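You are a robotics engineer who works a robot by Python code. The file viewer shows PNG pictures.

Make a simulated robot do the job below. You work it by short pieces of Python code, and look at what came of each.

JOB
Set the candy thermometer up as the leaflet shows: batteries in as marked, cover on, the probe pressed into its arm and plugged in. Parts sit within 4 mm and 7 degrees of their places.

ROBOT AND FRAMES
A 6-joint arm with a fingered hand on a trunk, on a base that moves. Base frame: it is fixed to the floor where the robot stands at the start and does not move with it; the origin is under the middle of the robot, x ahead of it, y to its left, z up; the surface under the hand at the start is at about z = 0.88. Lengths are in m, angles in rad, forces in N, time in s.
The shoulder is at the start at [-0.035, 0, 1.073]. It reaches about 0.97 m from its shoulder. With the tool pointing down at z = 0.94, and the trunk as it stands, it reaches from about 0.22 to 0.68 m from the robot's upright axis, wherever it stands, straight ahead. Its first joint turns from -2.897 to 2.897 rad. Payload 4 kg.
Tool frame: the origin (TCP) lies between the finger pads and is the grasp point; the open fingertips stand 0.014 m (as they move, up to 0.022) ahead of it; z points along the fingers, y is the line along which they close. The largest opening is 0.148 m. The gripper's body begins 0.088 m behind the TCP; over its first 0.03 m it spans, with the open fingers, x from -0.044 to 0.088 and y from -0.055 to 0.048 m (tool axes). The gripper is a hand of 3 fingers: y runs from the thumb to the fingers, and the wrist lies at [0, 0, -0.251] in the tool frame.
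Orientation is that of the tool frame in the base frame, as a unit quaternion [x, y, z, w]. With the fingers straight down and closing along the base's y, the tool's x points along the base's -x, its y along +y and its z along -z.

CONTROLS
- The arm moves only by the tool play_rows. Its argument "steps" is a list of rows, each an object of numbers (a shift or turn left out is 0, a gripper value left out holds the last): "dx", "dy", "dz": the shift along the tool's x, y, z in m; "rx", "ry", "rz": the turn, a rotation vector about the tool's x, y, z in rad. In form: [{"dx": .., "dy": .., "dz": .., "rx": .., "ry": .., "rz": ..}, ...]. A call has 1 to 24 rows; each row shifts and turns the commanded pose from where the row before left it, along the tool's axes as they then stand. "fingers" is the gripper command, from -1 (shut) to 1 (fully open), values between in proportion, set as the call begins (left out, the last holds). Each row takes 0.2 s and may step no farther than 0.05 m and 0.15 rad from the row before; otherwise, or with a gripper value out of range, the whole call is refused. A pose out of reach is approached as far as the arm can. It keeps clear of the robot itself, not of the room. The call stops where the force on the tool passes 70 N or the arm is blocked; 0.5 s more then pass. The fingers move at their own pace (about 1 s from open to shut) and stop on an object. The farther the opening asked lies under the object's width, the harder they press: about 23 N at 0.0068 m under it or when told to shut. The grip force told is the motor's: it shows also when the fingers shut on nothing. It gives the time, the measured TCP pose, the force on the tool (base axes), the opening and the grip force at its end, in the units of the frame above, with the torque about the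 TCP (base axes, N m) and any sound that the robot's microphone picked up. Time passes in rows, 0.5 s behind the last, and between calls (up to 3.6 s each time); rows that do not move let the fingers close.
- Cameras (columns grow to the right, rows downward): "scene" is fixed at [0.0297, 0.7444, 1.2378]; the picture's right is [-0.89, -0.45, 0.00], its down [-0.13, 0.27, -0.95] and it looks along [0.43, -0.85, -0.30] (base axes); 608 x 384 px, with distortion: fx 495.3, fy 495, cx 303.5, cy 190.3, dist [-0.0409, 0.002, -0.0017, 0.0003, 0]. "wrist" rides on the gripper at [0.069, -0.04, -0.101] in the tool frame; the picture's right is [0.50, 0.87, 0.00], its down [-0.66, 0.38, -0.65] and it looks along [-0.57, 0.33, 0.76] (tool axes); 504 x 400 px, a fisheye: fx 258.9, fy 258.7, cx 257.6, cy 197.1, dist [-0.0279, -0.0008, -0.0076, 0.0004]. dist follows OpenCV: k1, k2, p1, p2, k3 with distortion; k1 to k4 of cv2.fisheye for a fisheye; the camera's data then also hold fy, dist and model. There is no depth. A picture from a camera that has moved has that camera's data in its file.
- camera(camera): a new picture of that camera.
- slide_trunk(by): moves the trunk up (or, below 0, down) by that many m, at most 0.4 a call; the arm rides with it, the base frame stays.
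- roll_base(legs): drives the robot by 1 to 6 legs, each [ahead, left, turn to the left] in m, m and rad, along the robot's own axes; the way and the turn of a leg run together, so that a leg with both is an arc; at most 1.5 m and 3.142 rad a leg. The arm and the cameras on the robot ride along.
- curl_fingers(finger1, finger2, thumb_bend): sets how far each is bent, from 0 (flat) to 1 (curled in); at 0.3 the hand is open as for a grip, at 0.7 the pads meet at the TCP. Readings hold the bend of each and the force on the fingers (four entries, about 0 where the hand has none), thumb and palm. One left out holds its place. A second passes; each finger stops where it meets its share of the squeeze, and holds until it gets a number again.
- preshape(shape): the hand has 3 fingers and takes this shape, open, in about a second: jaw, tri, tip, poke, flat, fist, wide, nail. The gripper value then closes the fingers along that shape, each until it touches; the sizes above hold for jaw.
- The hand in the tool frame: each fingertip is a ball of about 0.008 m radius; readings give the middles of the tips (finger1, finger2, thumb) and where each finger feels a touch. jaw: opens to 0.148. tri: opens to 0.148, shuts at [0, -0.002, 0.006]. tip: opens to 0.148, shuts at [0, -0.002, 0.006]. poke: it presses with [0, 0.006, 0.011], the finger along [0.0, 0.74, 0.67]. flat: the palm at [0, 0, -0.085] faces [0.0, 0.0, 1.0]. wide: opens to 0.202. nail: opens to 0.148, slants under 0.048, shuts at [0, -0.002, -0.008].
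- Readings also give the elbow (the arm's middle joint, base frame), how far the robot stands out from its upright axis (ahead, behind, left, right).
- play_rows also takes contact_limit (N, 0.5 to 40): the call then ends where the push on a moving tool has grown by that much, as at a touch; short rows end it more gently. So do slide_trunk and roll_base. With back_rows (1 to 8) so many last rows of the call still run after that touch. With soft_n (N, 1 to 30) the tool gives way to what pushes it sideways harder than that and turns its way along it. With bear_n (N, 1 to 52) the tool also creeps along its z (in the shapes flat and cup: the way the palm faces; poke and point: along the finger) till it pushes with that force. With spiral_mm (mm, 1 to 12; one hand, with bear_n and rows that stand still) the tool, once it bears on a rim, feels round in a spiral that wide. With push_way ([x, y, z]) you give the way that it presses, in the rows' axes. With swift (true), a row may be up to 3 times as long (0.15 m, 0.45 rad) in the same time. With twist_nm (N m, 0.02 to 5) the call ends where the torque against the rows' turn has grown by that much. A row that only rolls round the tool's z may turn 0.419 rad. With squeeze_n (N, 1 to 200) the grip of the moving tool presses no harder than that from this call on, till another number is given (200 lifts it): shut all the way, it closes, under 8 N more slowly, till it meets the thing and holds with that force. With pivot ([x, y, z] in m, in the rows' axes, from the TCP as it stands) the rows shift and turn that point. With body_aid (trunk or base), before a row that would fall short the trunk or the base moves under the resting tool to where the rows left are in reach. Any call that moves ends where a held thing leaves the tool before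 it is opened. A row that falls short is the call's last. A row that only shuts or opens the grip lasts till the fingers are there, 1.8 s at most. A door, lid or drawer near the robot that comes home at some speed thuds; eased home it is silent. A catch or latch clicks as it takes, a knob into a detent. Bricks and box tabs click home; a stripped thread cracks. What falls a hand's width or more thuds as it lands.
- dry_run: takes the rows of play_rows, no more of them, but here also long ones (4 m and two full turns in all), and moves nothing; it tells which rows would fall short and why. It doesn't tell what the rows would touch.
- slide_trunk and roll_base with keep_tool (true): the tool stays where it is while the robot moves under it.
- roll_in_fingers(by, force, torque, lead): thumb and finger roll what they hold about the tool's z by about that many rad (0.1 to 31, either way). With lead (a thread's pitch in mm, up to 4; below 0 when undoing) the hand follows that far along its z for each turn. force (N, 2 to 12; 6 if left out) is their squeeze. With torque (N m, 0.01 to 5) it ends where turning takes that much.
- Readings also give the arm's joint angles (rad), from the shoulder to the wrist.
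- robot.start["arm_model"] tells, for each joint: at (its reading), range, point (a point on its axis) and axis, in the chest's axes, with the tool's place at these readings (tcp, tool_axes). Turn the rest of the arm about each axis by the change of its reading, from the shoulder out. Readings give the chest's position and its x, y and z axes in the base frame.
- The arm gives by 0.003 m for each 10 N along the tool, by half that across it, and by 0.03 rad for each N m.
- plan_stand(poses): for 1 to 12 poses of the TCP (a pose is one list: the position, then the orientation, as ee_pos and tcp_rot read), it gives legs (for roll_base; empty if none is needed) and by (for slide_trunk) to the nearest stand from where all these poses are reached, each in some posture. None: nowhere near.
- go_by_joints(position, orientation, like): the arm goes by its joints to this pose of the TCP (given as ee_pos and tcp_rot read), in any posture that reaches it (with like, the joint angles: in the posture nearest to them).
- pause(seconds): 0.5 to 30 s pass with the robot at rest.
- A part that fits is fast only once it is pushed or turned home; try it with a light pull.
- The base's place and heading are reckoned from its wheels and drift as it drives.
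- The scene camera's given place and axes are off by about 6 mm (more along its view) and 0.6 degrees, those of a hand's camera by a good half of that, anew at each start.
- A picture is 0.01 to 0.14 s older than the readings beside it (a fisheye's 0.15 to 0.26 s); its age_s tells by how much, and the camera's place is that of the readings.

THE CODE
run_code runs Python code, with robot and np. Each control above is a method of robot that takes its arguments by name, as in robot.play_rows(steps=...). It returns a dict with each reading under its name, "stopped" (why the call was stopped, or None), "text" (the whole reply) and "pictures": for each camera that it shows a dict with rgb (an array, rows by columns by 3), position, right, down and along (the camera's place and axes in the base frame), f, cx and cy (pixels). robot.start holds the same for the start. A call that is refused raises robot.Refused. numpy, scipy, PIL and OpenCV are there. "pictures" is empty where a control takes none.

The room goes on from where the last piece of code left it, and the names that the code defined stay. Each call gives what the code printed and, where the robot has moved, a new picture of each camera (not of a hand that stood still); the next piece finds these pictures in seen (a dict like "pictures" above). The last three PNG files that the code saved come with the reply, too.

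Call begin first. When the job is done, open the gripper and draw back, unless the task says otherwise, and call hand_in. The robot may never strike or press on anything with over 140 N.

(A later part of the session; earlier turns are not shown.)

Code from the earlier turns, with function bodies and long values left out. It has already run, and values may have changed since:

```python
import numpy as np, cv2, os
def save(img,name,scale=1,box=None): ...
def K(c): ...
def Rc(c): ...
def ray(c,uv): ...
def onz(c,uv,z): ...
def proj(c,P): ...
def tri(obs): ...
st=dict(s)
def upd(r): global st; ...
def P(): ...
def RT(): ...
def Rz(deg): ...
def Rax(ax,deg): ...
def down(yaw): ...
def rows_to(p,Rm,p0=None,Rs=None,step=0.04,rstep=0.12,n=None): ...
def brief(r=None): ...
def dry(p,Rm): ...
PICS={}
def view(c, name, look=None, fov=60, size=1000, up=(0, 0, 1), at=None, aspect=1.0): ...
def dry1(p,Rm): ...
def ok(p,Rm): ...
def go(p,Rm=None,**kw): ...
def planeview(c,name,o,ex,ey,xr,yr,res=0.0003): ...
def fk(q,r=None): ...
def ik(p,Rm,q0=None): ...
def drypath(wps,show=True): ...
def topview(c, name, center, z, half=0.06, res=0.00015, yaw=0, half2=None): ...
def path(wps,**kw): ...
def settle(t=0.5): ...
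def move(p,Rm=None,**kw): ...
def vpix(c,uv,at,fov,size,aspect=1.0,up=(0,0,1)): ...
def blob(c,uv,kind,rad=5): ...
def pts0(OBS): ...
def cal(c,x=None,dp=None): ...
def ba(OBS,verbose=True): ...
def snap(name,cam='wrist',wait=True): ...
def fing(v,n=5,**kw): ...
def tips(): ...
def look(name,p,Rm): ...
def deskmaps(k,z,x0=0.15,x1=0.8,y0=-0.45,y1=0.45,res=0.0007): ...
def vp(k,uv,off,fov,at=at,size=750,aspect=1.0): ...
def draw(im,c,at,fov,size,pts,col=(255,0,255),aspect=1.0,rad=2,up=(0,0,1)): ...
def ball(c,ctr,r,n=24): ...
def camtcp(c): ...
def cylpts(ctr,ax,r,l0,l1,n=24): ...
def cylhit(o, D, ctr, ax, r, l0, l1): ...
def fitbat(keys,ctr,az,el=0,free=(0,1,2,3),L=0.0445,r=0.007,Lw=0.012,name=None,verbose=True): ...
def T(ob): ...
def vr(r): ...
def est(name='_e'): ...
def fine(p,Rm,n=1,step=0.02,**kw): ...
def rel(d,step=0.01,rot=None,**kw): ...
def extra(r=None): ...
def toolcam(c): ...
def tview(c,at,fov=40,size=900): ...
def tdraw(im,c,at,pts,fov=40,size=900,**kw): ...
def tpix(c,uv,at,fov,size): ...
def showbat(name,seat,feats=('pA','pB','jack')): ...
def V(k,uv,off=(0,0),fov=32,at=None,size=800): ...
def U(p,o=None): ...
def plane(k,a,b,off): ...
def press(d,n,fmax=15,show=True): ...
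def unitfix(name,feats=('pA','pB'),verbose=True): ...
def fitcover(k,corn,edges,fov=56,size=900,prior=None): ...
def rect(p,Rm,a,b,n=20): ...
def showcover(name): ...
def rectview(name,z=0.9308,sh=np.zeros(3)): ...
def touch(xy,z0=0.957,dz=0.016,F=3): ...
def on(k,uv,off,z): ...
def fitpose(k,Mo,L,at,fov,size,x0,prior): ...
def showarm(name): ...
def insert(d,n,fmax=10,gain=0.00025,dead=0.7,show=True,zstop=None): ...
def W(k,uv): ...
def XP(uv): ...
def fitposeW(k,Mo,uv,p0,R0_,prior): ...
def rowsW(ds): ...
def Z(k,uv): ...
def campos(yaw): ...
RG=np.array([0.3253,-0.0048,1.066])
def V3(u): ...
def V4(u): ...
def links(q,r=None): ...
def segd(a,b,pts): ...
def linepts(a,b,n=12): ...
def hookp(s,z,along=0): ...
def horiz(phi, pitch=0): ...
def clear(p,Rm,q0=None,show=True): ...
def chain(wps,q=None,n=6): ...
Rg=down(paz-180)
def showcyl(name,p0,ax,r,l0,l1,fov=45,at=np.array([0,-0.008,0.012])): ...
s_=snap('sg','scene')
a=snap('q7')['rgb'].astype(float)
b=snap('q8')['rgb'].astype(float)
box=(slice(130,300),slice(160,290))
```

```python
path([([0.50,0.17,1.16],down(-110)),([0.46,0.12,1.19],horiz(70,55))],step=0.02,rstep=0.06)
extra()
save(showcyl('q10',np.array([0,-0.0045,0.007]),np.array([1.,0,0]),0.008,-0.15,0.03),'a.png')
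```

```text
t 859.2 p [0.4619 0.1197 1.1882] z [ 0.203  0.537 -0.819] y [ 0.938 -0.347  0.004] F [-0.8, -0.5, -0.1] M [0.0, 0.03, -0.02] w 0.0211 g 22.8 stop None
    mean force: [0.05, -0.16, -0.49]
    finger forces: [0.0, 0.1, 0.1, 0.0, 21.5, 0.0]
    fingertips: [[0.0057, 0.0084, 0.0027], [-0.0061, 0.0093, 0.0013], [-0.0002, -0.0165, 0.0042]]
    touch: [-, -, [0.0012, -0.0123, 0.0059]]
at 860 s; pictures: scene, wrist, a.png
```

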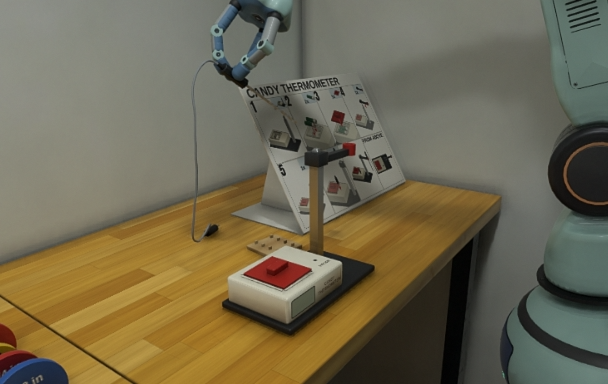

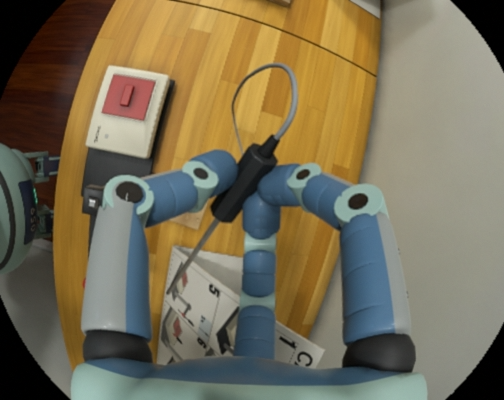

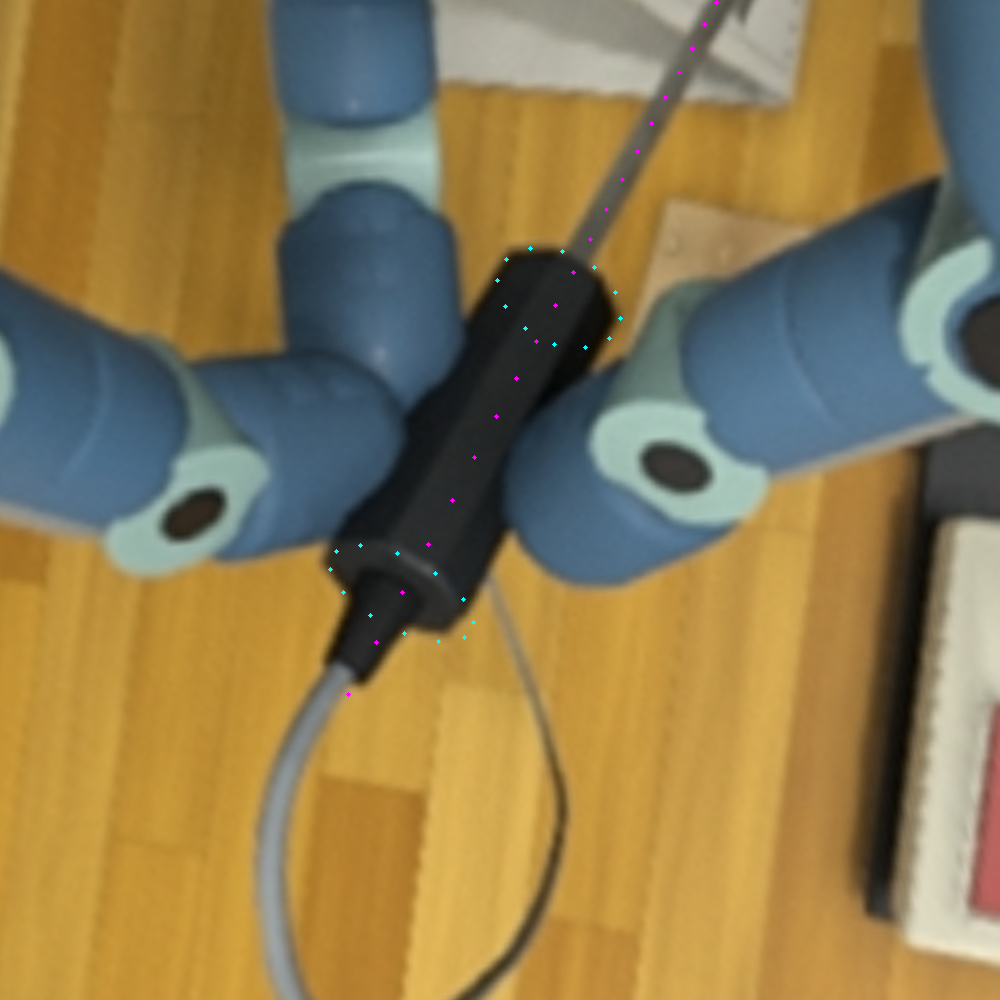

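```python
path([([0.44,0.08,1.21],horiz(67,28)),([0.41,0.03,1.228],horiz(65,0))],step=0.015,rstep=0.06)
extra();print(st['joint angles'])
save(showcyl('q11',np.array([0,-0.0045,0.007]),np.array([1.,0,0]),0.008,-0.153,0.03,fov=60,at=np.array([-0.05,-0.005,0.007])),'a.png')
s_=snap('sg','scene');save(s_['rgb'],'b.png',4,(160,0,400,280))
```

```text
t 869.5 p [0.4101 0.0302 1.2293] z [ 0.424  0.906 -0.001] y [ 0.906 -0.424  0.004] F [0.6, -0.3, -0.6] M [0.0, -0.01, -0.01] w 0.0211 g 23.5 stop None
    mean force: [0.58, -0.02, -0.52]
    finger forces: [0.1, 0.1, 0.0, 0.0, 21.6, 0.1]
    fingertips: [[0.0057, 0.0084, 0.0027], [-0.0061, 0.0093, 0.0013], [0.0, -0.0159, 0.0052]]
    touch: [-, -, [0.0, -0.012, 0.0054]]
[0.569, 0.049, 0.0, 2.112, 1.553, 1.723, -0.745]
at 872 s; pictures: scene, wrist, a.png, b.png
```

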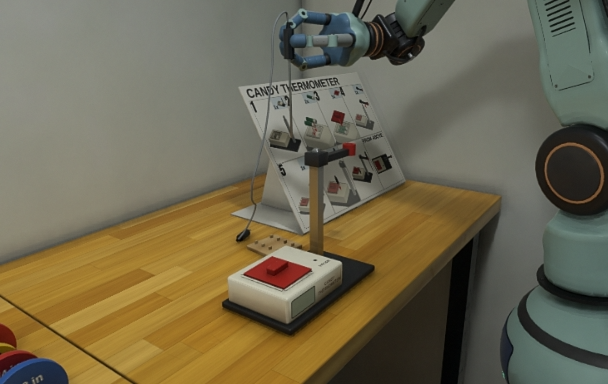

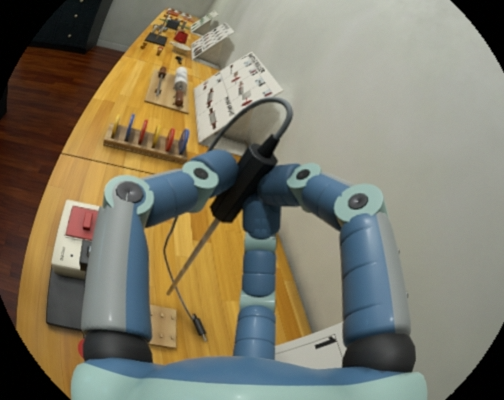

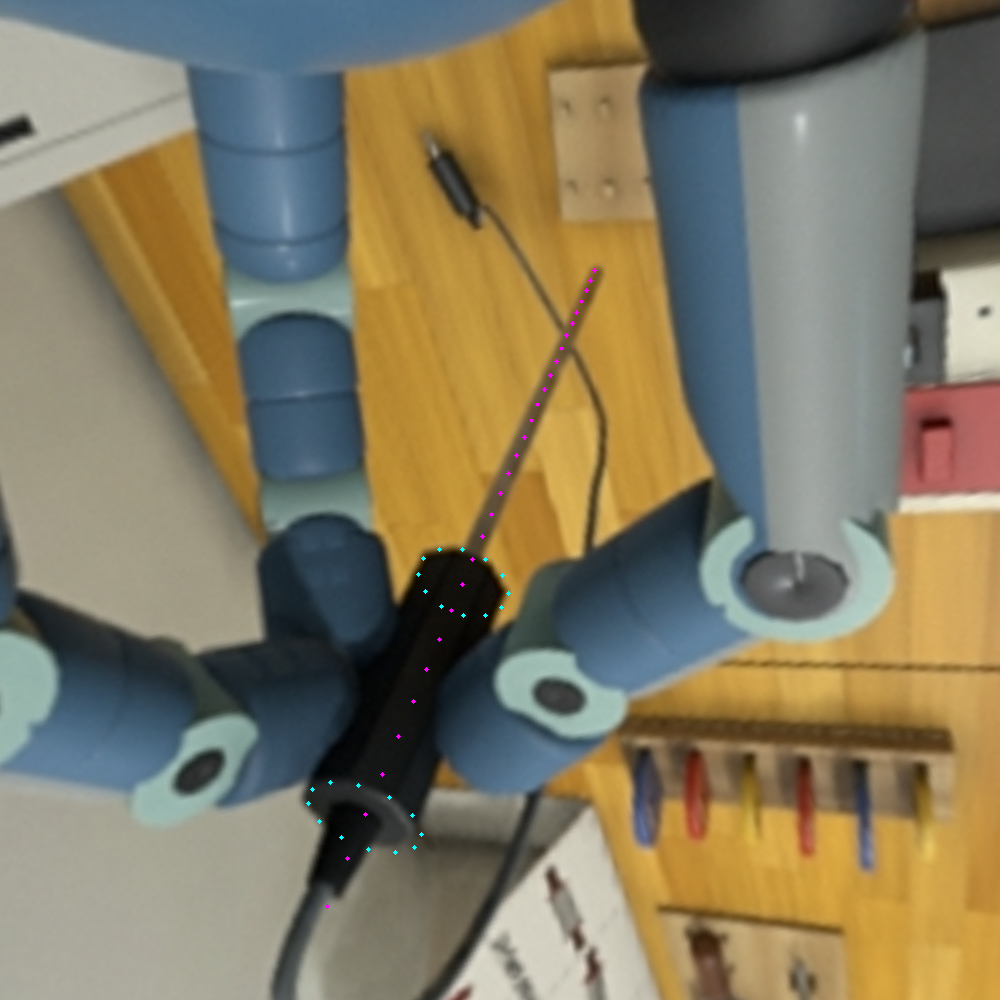

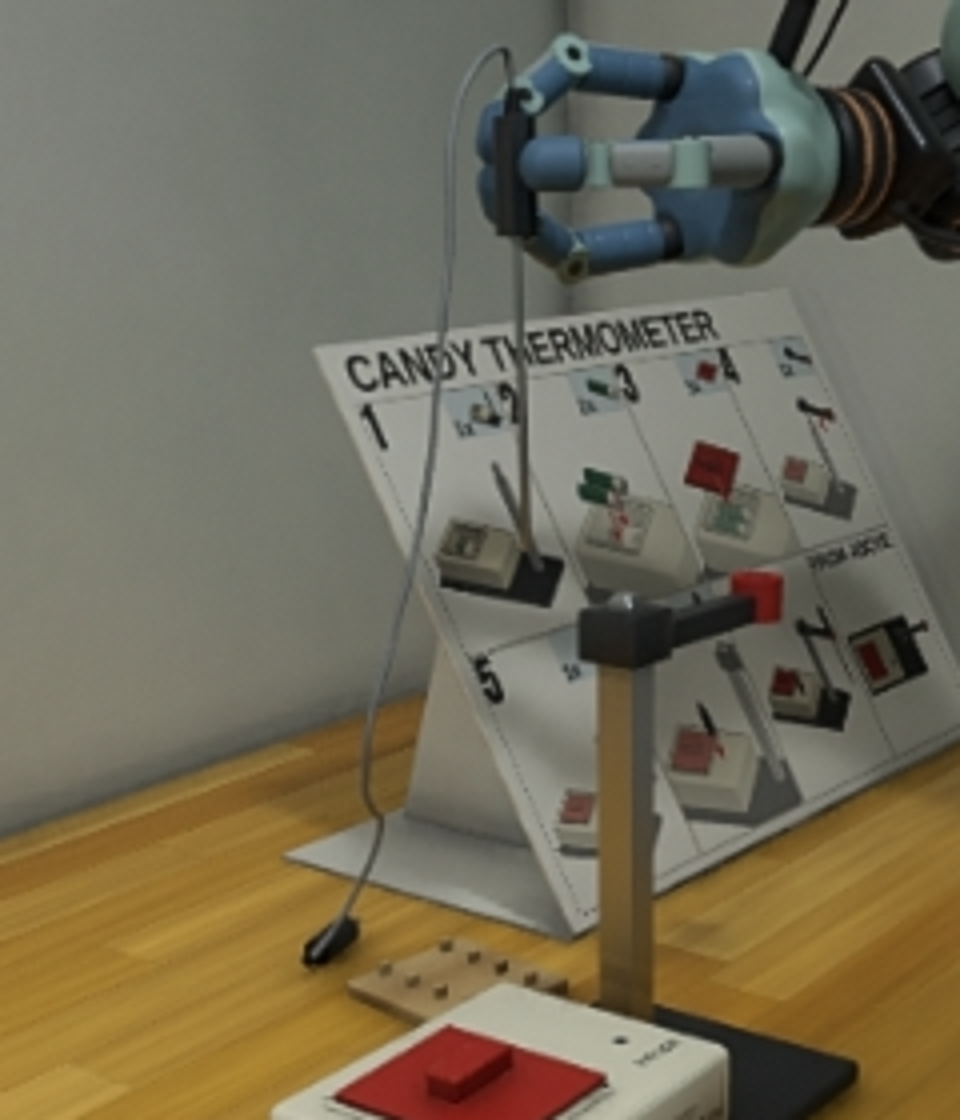

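```python
AT=np.array([-0.05,-0.005,0.007])
uvtip=tpix(PICS['q11'],(597,267),AT,60,1000);tc=toolcam(PICS['q11']);d=ray(tc,uvtip);tipT=tc['position']+d*(0.0065-tc['position'][2])/d[2];print('tip in tool',tipT,uvtip)
Rv=horiz(65,0)
tg=RG+np.array([0,0,0.008])-Rv@tipT;print(tg)
path([(tg+[0.02,0.005,0.004],Rv)],step=0.012)
fine(tg,Rv,n=2,step=0.008)
def shownd(name,zoom=14):
    c=cal(snap(name));p,Rt=camtcp(PICS[name]);t=p+Rt@tipT
    print('tip-RG',(t-RG).round(4),'axis tilt',np.degrees(Rt[:2,0]).round(2))
    im=view(c,None,at=RG,fov=zoom,size=900)
    draw(im,c,RG,zoom,900,cylpts(RG,[0,0,1],0.011,0,0));draw(im,c,RG,zoom,900,cylpts(RG,[0,0,1],0.0057,0,0,12));draw(im,c,RG,zoom,900,np.linspace(t,t+0.02*Rt[:,0],5),col=(0,255,255),rad=3)
    av=np.mean([robot.camera(camera='scene')['pictures']['scene']['rgb'].astype(float) for i in range(3)],0)
    s=np.clip((av/255)**0.7*255,0,255).astype(np.uint8)[115:165,330:370];s=cv2.resize(s,None,fx=18,fy=18,interpolation=cv2.INTER_CUBIC)
    save(np.hstack([im,s]),'a.png');save(av.astype(np.uint8),'b.png',4,(200,0,440,280))
shownd('n1');extra()
```

```text
tip in tool [-0.154  -0.0052  0.0065] [167.3545 294.6379]
[ 0.3272 -0.0129  1.228 ]
t 878.5 p [ 0.3474 -0.0058  1.2353] z [0.425 0.905 0.004] y [ 0.905 -0.425 -0.001] F [0.2, 0.6, 0.0] M [0.0, 0.01, -0.02] w 0.0211 g 22.9 stop None
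est [ 0.3283 -0.0134  1.2273] err [ 0.001  -0.0005 -0.0007] rot err deg [-0.03  0.5  -0.26] F [0.4, 0.2, -1.0]
tip-RG [0.0006 0.0002 0.0071] axis tilt [0.49 0.02]
    mean force: [0.27, -0.33, -0.29]
    finger forces: [0.1, 0.0, 0.0, 0.0, 21.6, 0.1]
    fingertips: [[0.0057, 0.0084, 0.0027], [-0.0061, 0.0093, 0.0013], [0.0, -0.0159, 0.0052]]
    touch: [-, -, [0.001, -0.0124, 0.0053]]
at 882 s; pictures: scene, wrist, a.png, b.png
```

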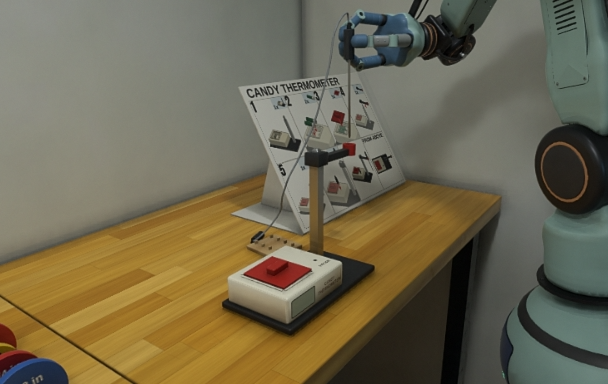

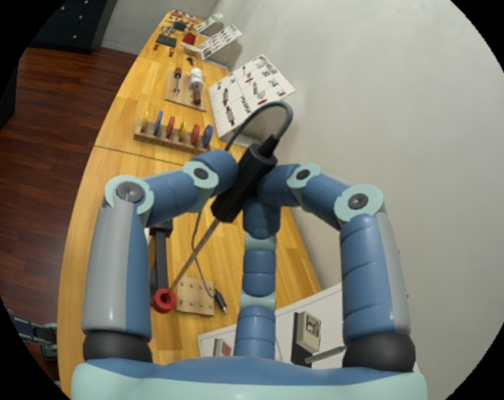

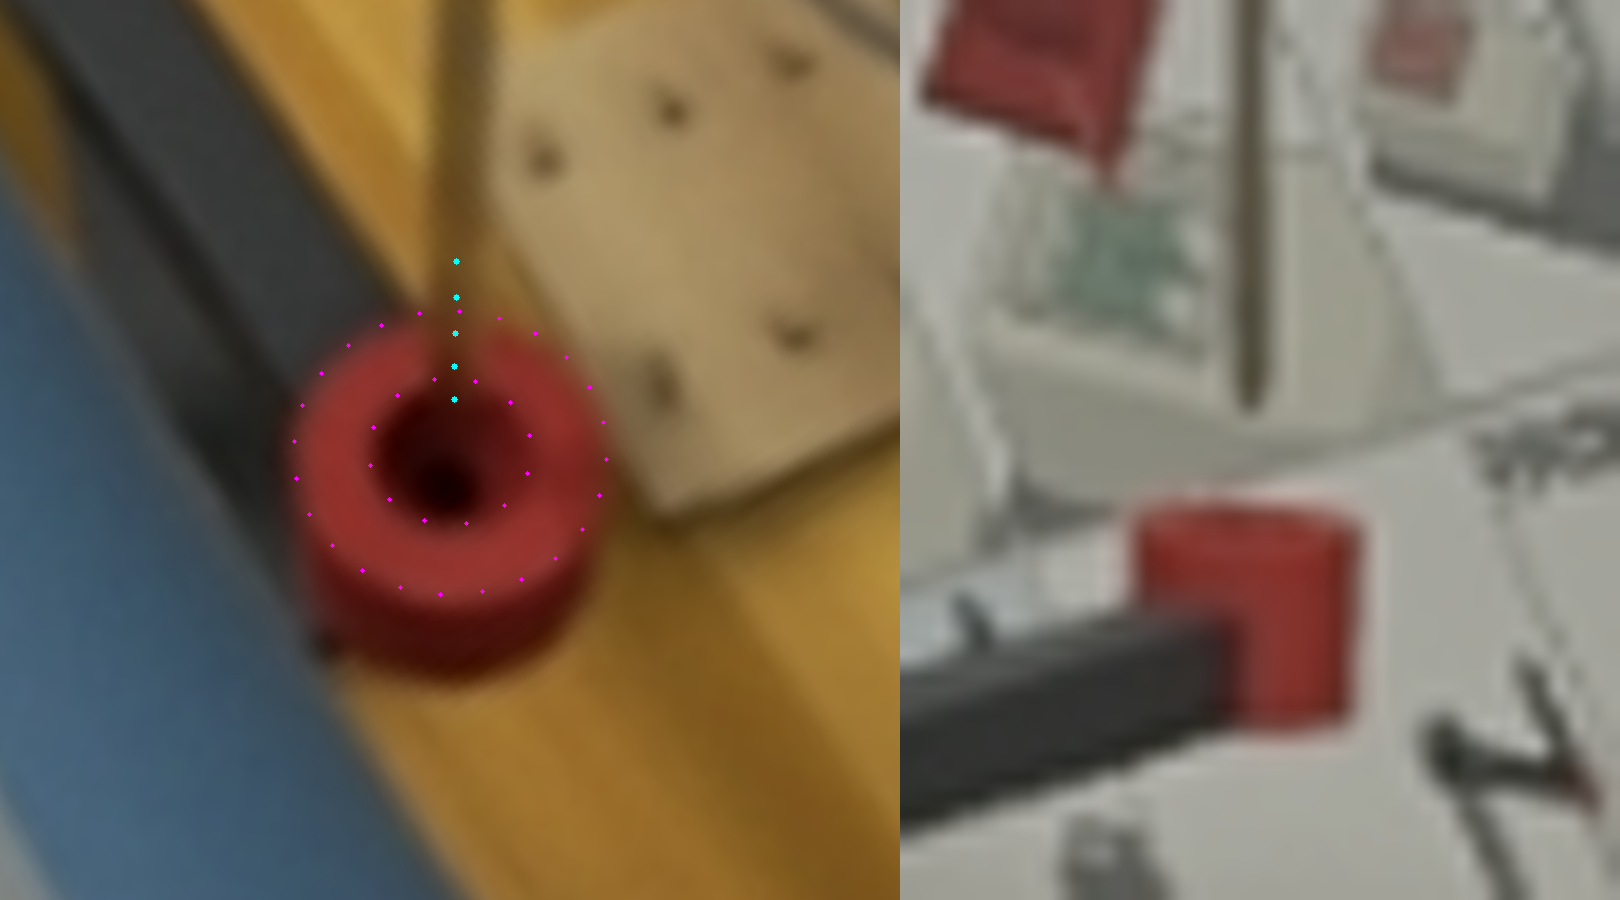

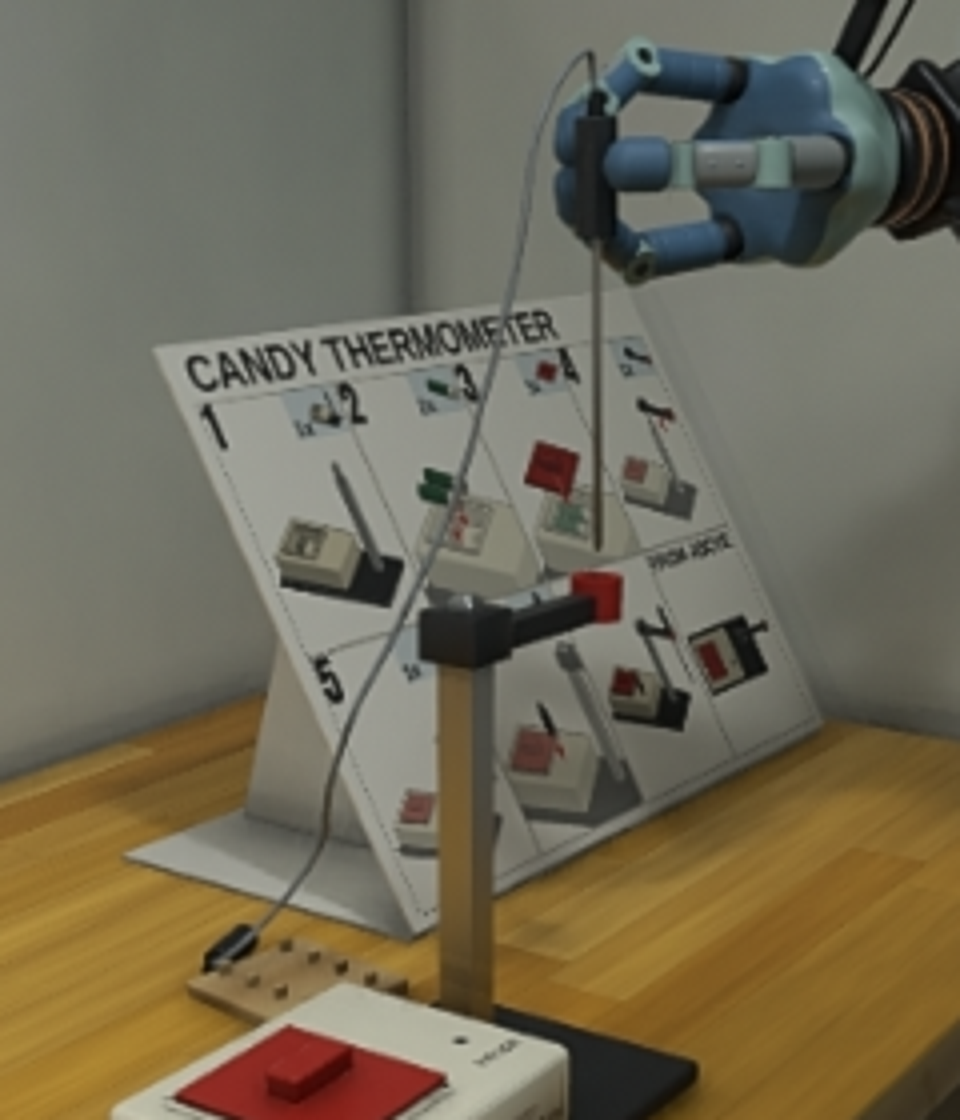

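```python
r=rel([0,0,-0.018],step=0.002,contact_limit=2);settle();extra()
shownd('n2')
```

```text
t 884.0 p [ 0.3282 -0.0142  1.2106] z [ 0.43   0.903 -0.005] y [ 0.903 -0.43  -0.008] F [0.5, -0.9, -0.3] M [-0.03, 0.0, 0.01] w 0.0211 g 23.4 stop None
    mean force: [-0.05, 0.12, -0.39]
    finger forces: [0.0, 0.1, 0.1, 0.0, 21.6, 0.0]
    fingertips: [[0.0057, 0.0084, 0.0027], [-0.0061, 0.0093, 0.0013], [0.0, -0.0159, 0.0052]]
    touch: [-, -, [0.0, -0.012, 0.0049]]
tip-RG [ 0.0012  0.0014 -0.0105] axis tilt [0.43 0.01]
at 885 s; pictures: scene, wrist, a.png, b.png
```

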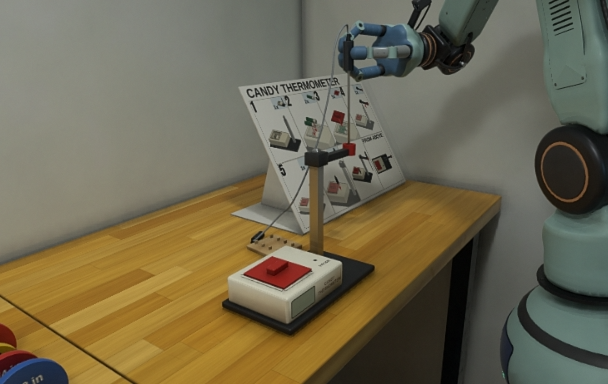

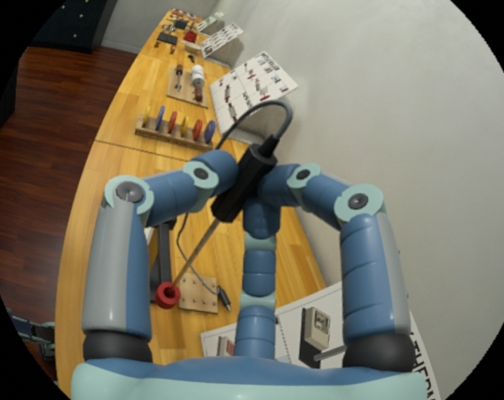

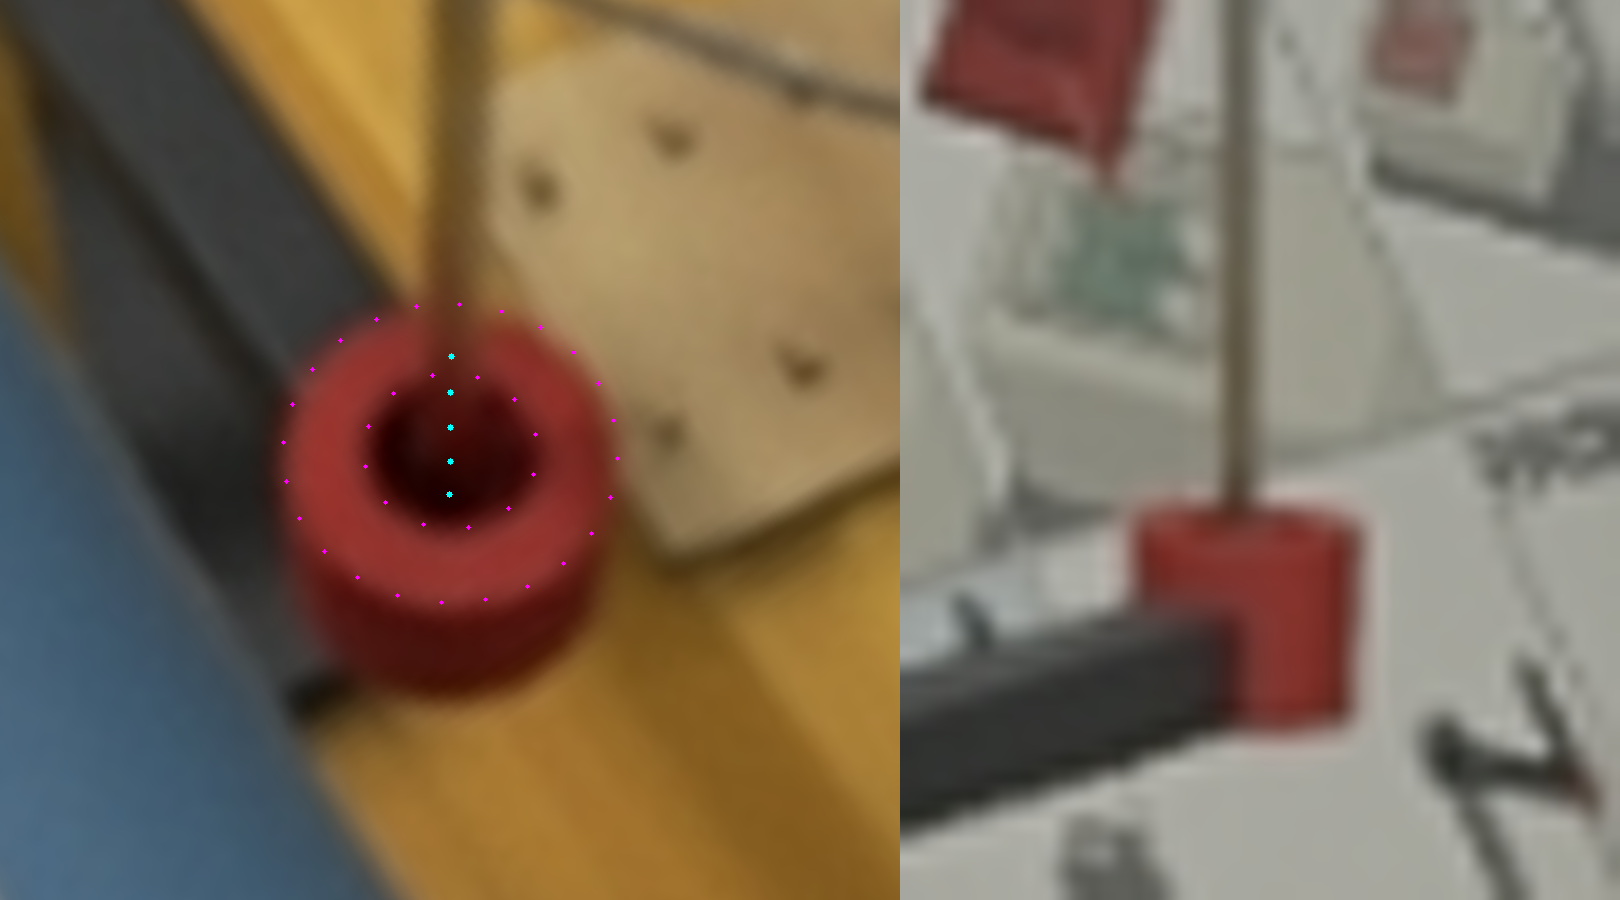

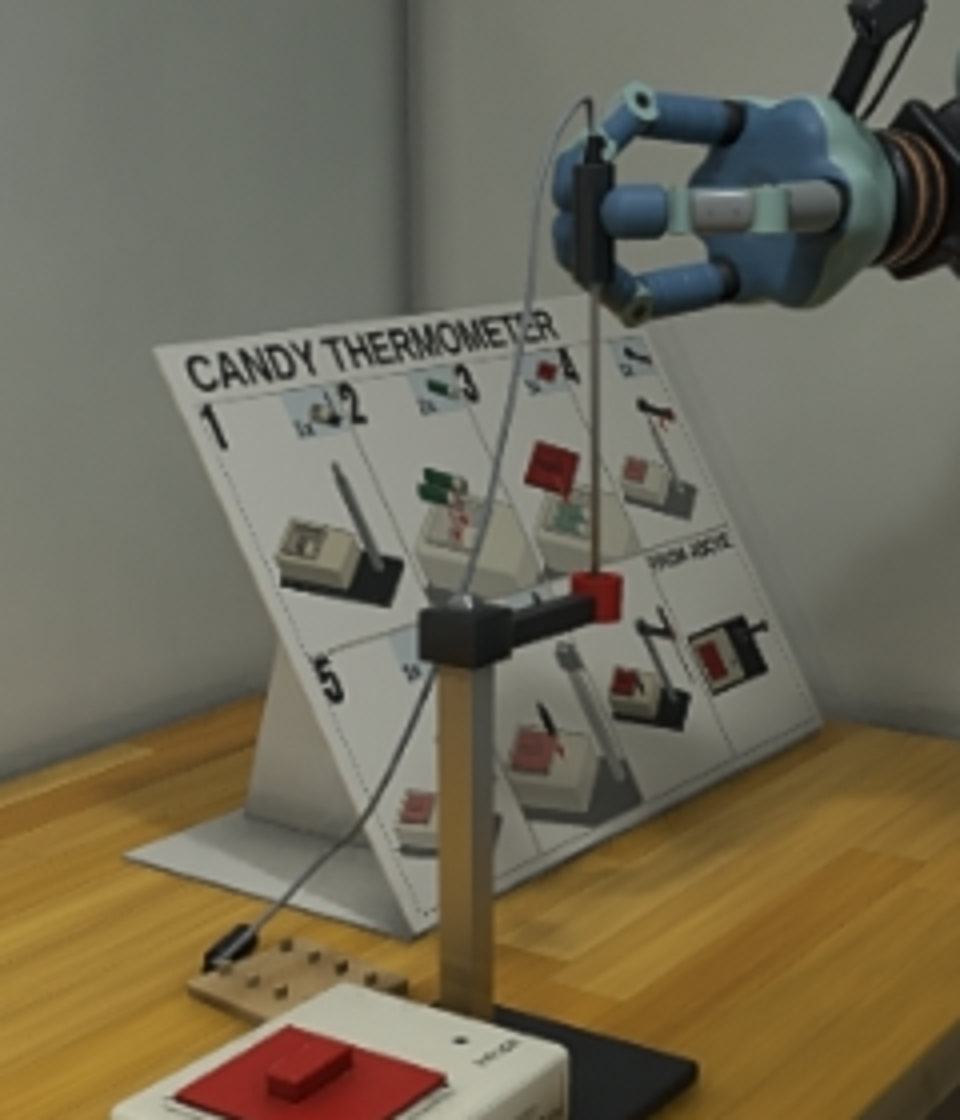

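```python
r=rel([-0.0005,-0.0004,-0.004],step=0.002,contact_limit=2.5)
r=rel([0,0,-0.024],step=0.002,contact_limit=2.5);settle();extra()
shownd('n3',18)
```

```text
t 886.0 p [ 0.3287 -0.0129  1.2051] z [ 0.425  0.905 -0.004] y [ 0.905 -0.425 -0.009] F [0.0, 0.0, 0.0] M [0.0, 0.0, 0.0] w 0.0211 g 23.2 stop None
t 889.2 p [ 0.3271 -0.0137  1.1819] z [ 0.427  0.904 -0.005] y [ 0.904 -0.427 -0.008] F [0.1, 0.5, -0.5] M [-0.02, -0.02, 0.01] w 0.021 g 23.4 stop None
    mean force: [-0.09, -0.38, 0.04]
    finger forces: [0.1, 0.0, 0.0, 0.0, 21.5, 0.1]
    fingertips: [[0.0057, 0.0084, 0.0027], [-0.0044, 0.0097, 0.0009], [0.0, -0.0159, 0.0052]]
    touch: [-, -, [0.0008, -0.0121, 0.0052]]
tip-RG [ 0.0006  0.0003 -0.0382] axis tilt [0.35 0.01]
at 890 s; pictures: scene, wrist, a.png, b.png
```

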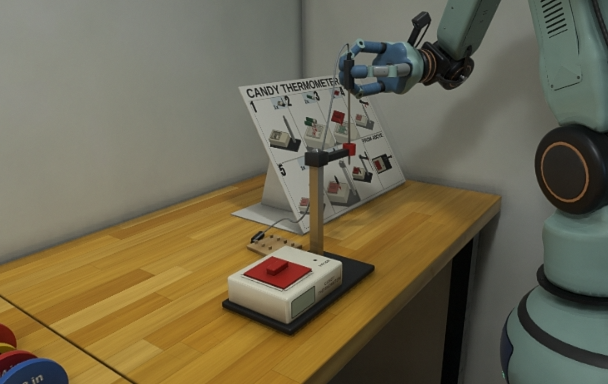

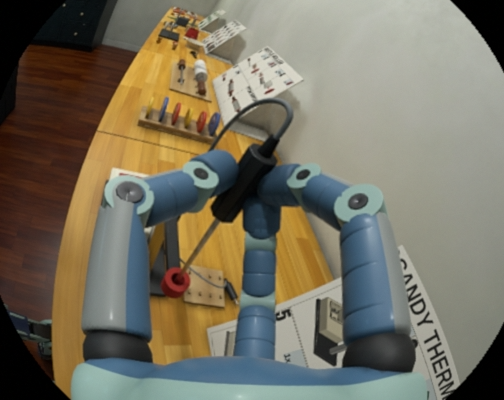

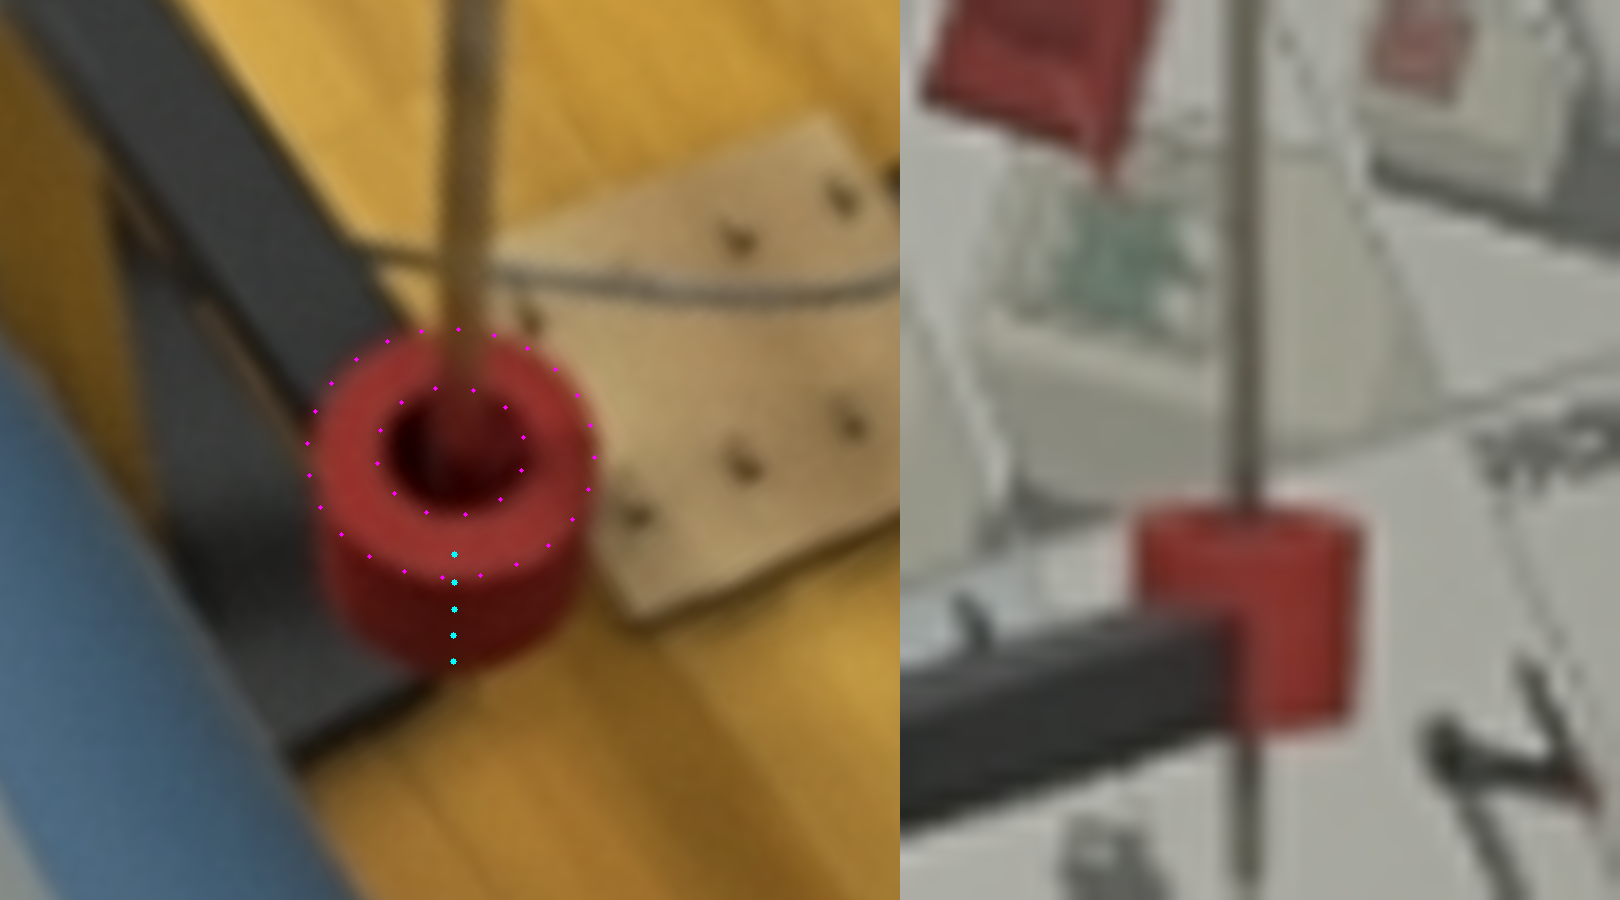

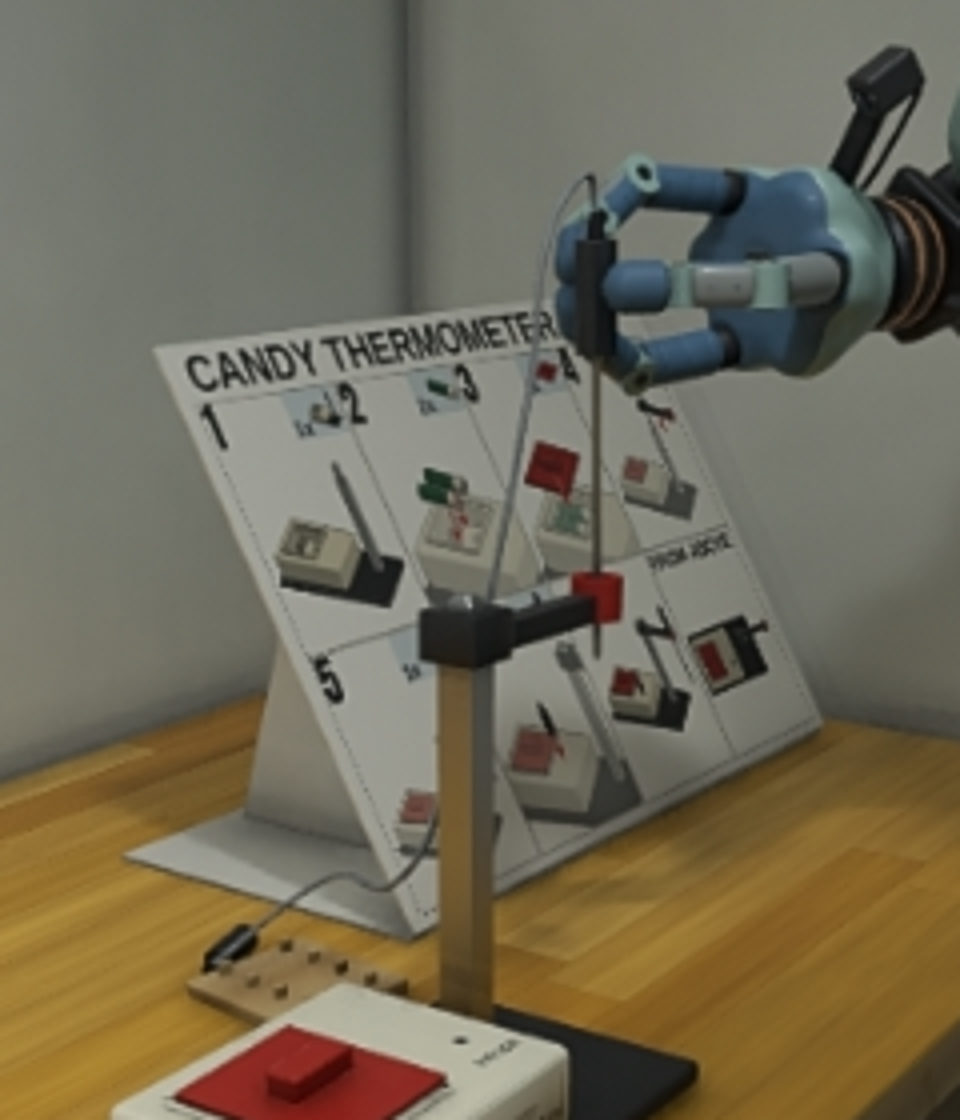

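```python
for i in range(2):
    r=rel([0,0,-0.04],step=0.002,contact_limit=2.5);settle();extra()
    if r['stopped']: break
shownd('n4',24)
```

```text
t 894.7 p [ 0.3276 -0.0137  1.1422] z [ 0.427  0.904 -0.003] y [ 0.904 -0.427 -0.007] F [-0.1, 0.2, 0.3] M [0.0, 0.0, 0.03] w 0.021 g 22.4 stop None
    mean force: [0.1, -0.21, -0.18]
    finger forces: [0.0, 0.1, 0.0, 0.1, 21.6, 0.0]
    fingertips: [[0.0057, 0.0084, 0.0027], [-0.0044, 0.0097, 0.0009], [0.0, -0.0159, 0.0052]]
    touch: [-, -, [-0.0008, -0.0121, 0.0051]]
t 900.0 p [ 0.3278 -0.0139  1.102 ] z [ 0.428  0.904 -0.004] y [ 0.904 -0.428 -0.006] F [-0.4, -0.7, 0.0] M [-0.01, 0.01, 0.0] w 0.021 g 22.5 stop None
    mean force: [-0.17, -0.35, -0.1]
    finger forces: [0.1, 0.1, 0.0, 0.0, 21.8, 0.1]
    fingertips: [[0.0057, 0.0084, 0.0027], [-0.0044, 0.0097, 0.0009], [0.0, -0.0159, 0.0052]]
    touch: [-, -, [0.0001, -0.0122, 0.0043]]
tip-RG [-0.0009  0.0019 -0.1171] axis tilt [0.41 0.08]
at 902 s; pictures: scene, wrist, a.png, b.png
```

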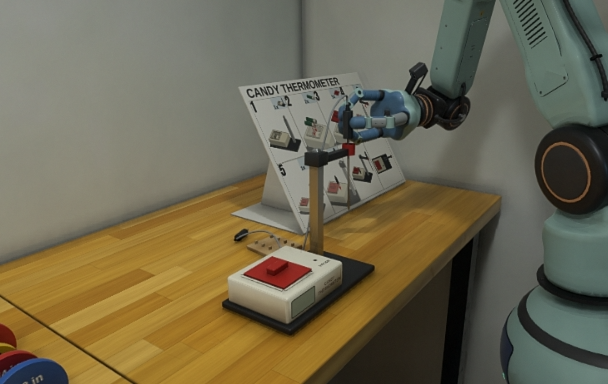

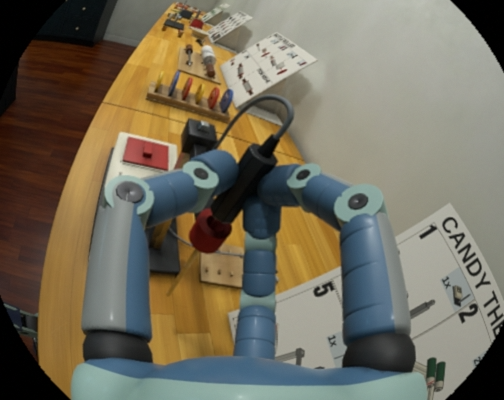

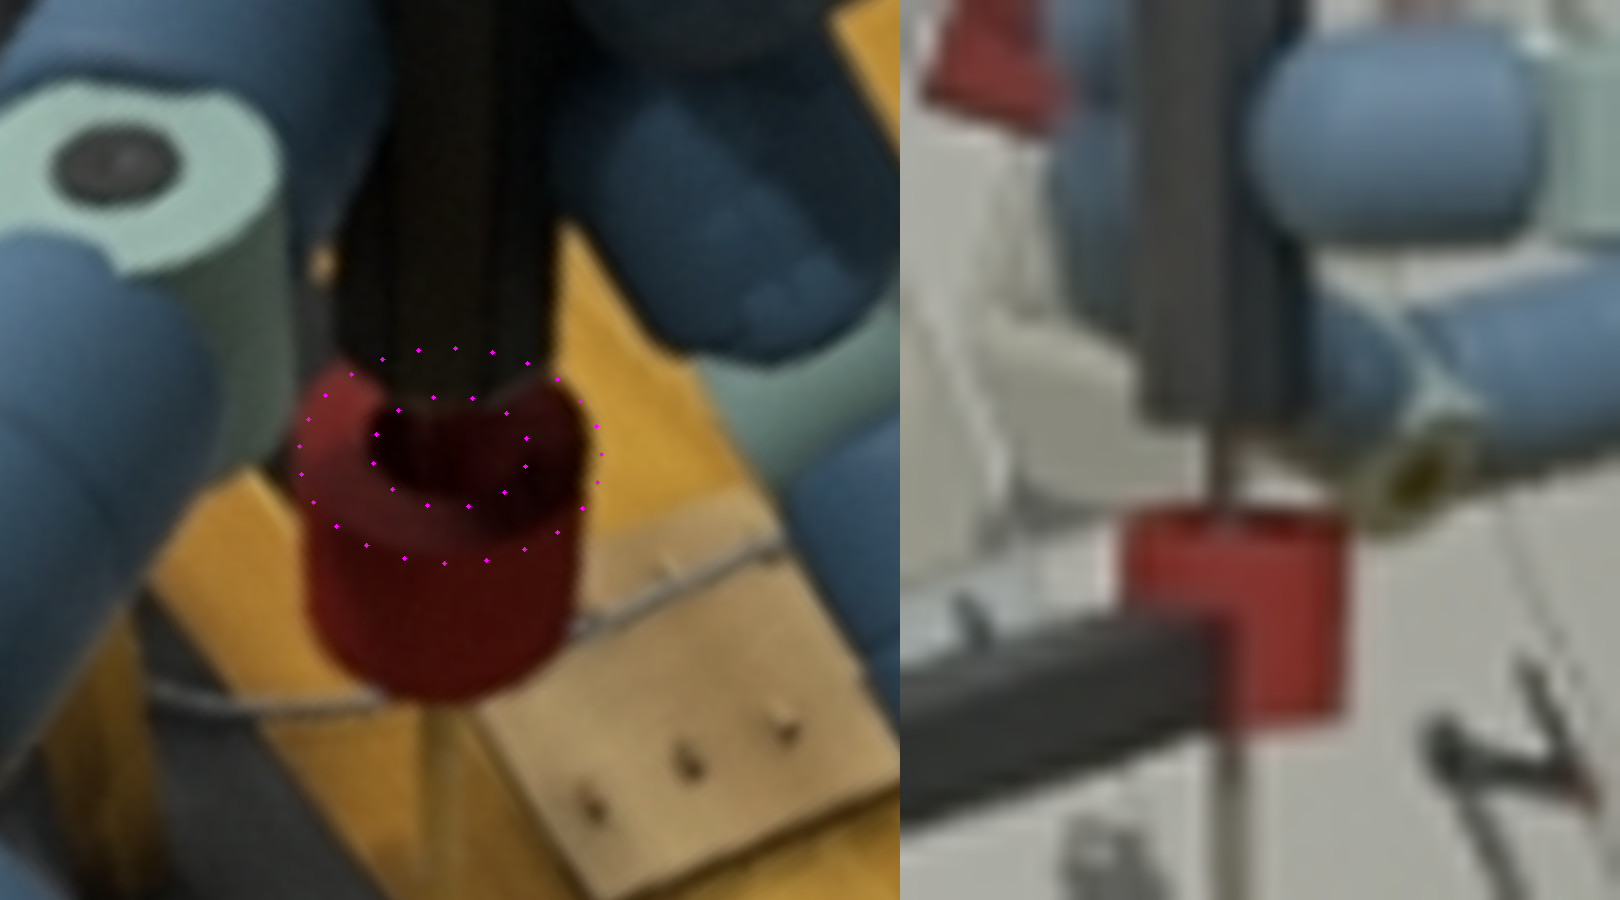

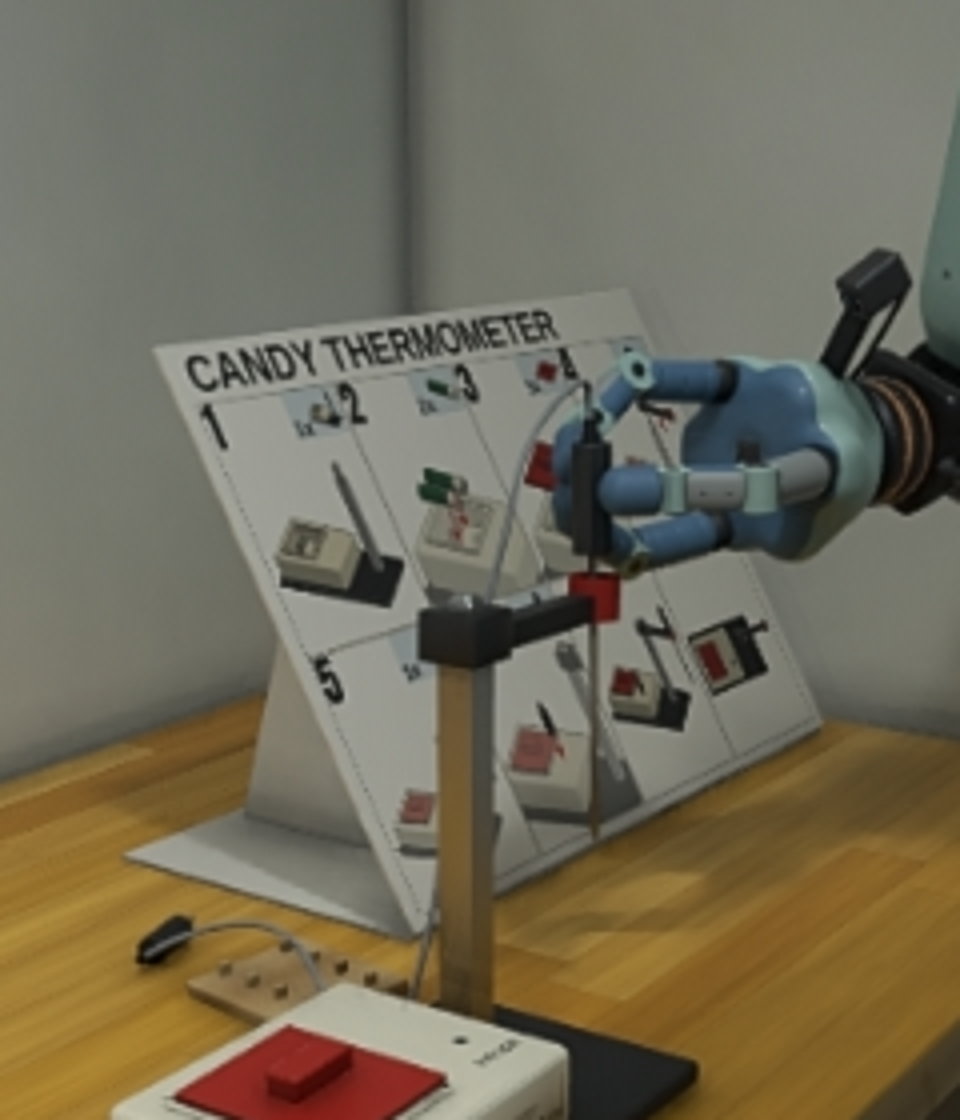

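```python
rel([-0.0007,-0.0006,-0.002],step=0.001)
r=insert([0,0,-0.001],16,fmax=9)
shownd('n5',24)
```

```text
t 902.4 p [ 0.326  -0.0141  1.1006] z [ 0.428  0.904 -0.003] y [ 0.904 -0.428 -0.009] F [0.7, 0.7, -0.4] M [-0.03, 0.01, 0.01] w 0.021 g 23.0 stop None
0 [ 0.3264 -0.0136  1.0988] F [-0.14  0.12 -0.27] M [-0.02, -0.03, -0.02] ff [0.0, 0.0, 21.7] []
1 [ 0.3269 -0.0146  1.0984] F [-0.12  0.22 -0.19] M [0.01, -0.02, 0.02] ff [0.1, 0.0, 21.6] []
2 [ 0.3265 -0.0147  1.0966] F [-0.03  0.2   0.  ] M [0.03, 0.01, 0.02] ff [0.1, 0.1, 21.5] []
3 [ 0.3262 -0.0145  1.0954] F [-0.58  0.09 -0.18] M [0.0, -0.01, 0.0] ff [0.0, 0.1, 21.5] []
4 [ 0.3263 -0.0145  1.0952] F [ 0.02  0.19 -0.17] M [0.01, 0.0, -0.02] ff [0.0, 0.1, 21.7] []
5 [ 0.3269 -0.0145  1.0939] F [-0.08  0.28 -0.46] M [-0.01, 0.01, 0.01] ff [0.0, 0.0, 21.6] []
6 [ 0.3269 -0.0145  1.0939] F [ 0.14  0.1  -0.71] M [-0.01, 0.01, 0.05] ff [0.0, 0.0, 21.6] []
7 [ 0.3269 -0.0145  1.0927] F [ 0.12 -0.15 -0.29] M [-0.02, -0.01, -0.01] ff [0.0, 0.1, 21.7] []
8 [ 0.3257 -0.014   1.0916] F [-0.73 -0.58  3.18] M [0.02, -0.02, 0.0] ff [0.0, 0.1, 22.5] ['heard: snap']
9 [ 0.3257 -0.0144  1.0908] F [-0.48 -0.55  4.53] M [0.09, 0.01, 0.03] ff [0.0, 0.0, 22.0] []
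10 [ 0.3263 -0.0146  1.0901] F [-1.13 -1.57  6.18] M [0.09, -0.02, -0.03] ff [0.0, 0.0, 22.5] []
11 [ 0.3258 -0.0146  1.0906] F [-0.11 -0.57  6.48] M [0.11, -0.03, 0.02] ff [0.1, 0.0, 22.5] []
12 [ 0.326  -0.0152  1.0888] F [-0.27  0.13  9.53] M [0.14, 0.02, 0.01] ff [0.0, 0.0, 22.3] []
tip-RG [-0.0023  0.0007 -0.1309] axis tilt [ 0.3  -0.39]
at 915 s; pictures: scene, wrist, a.png, b.png
```

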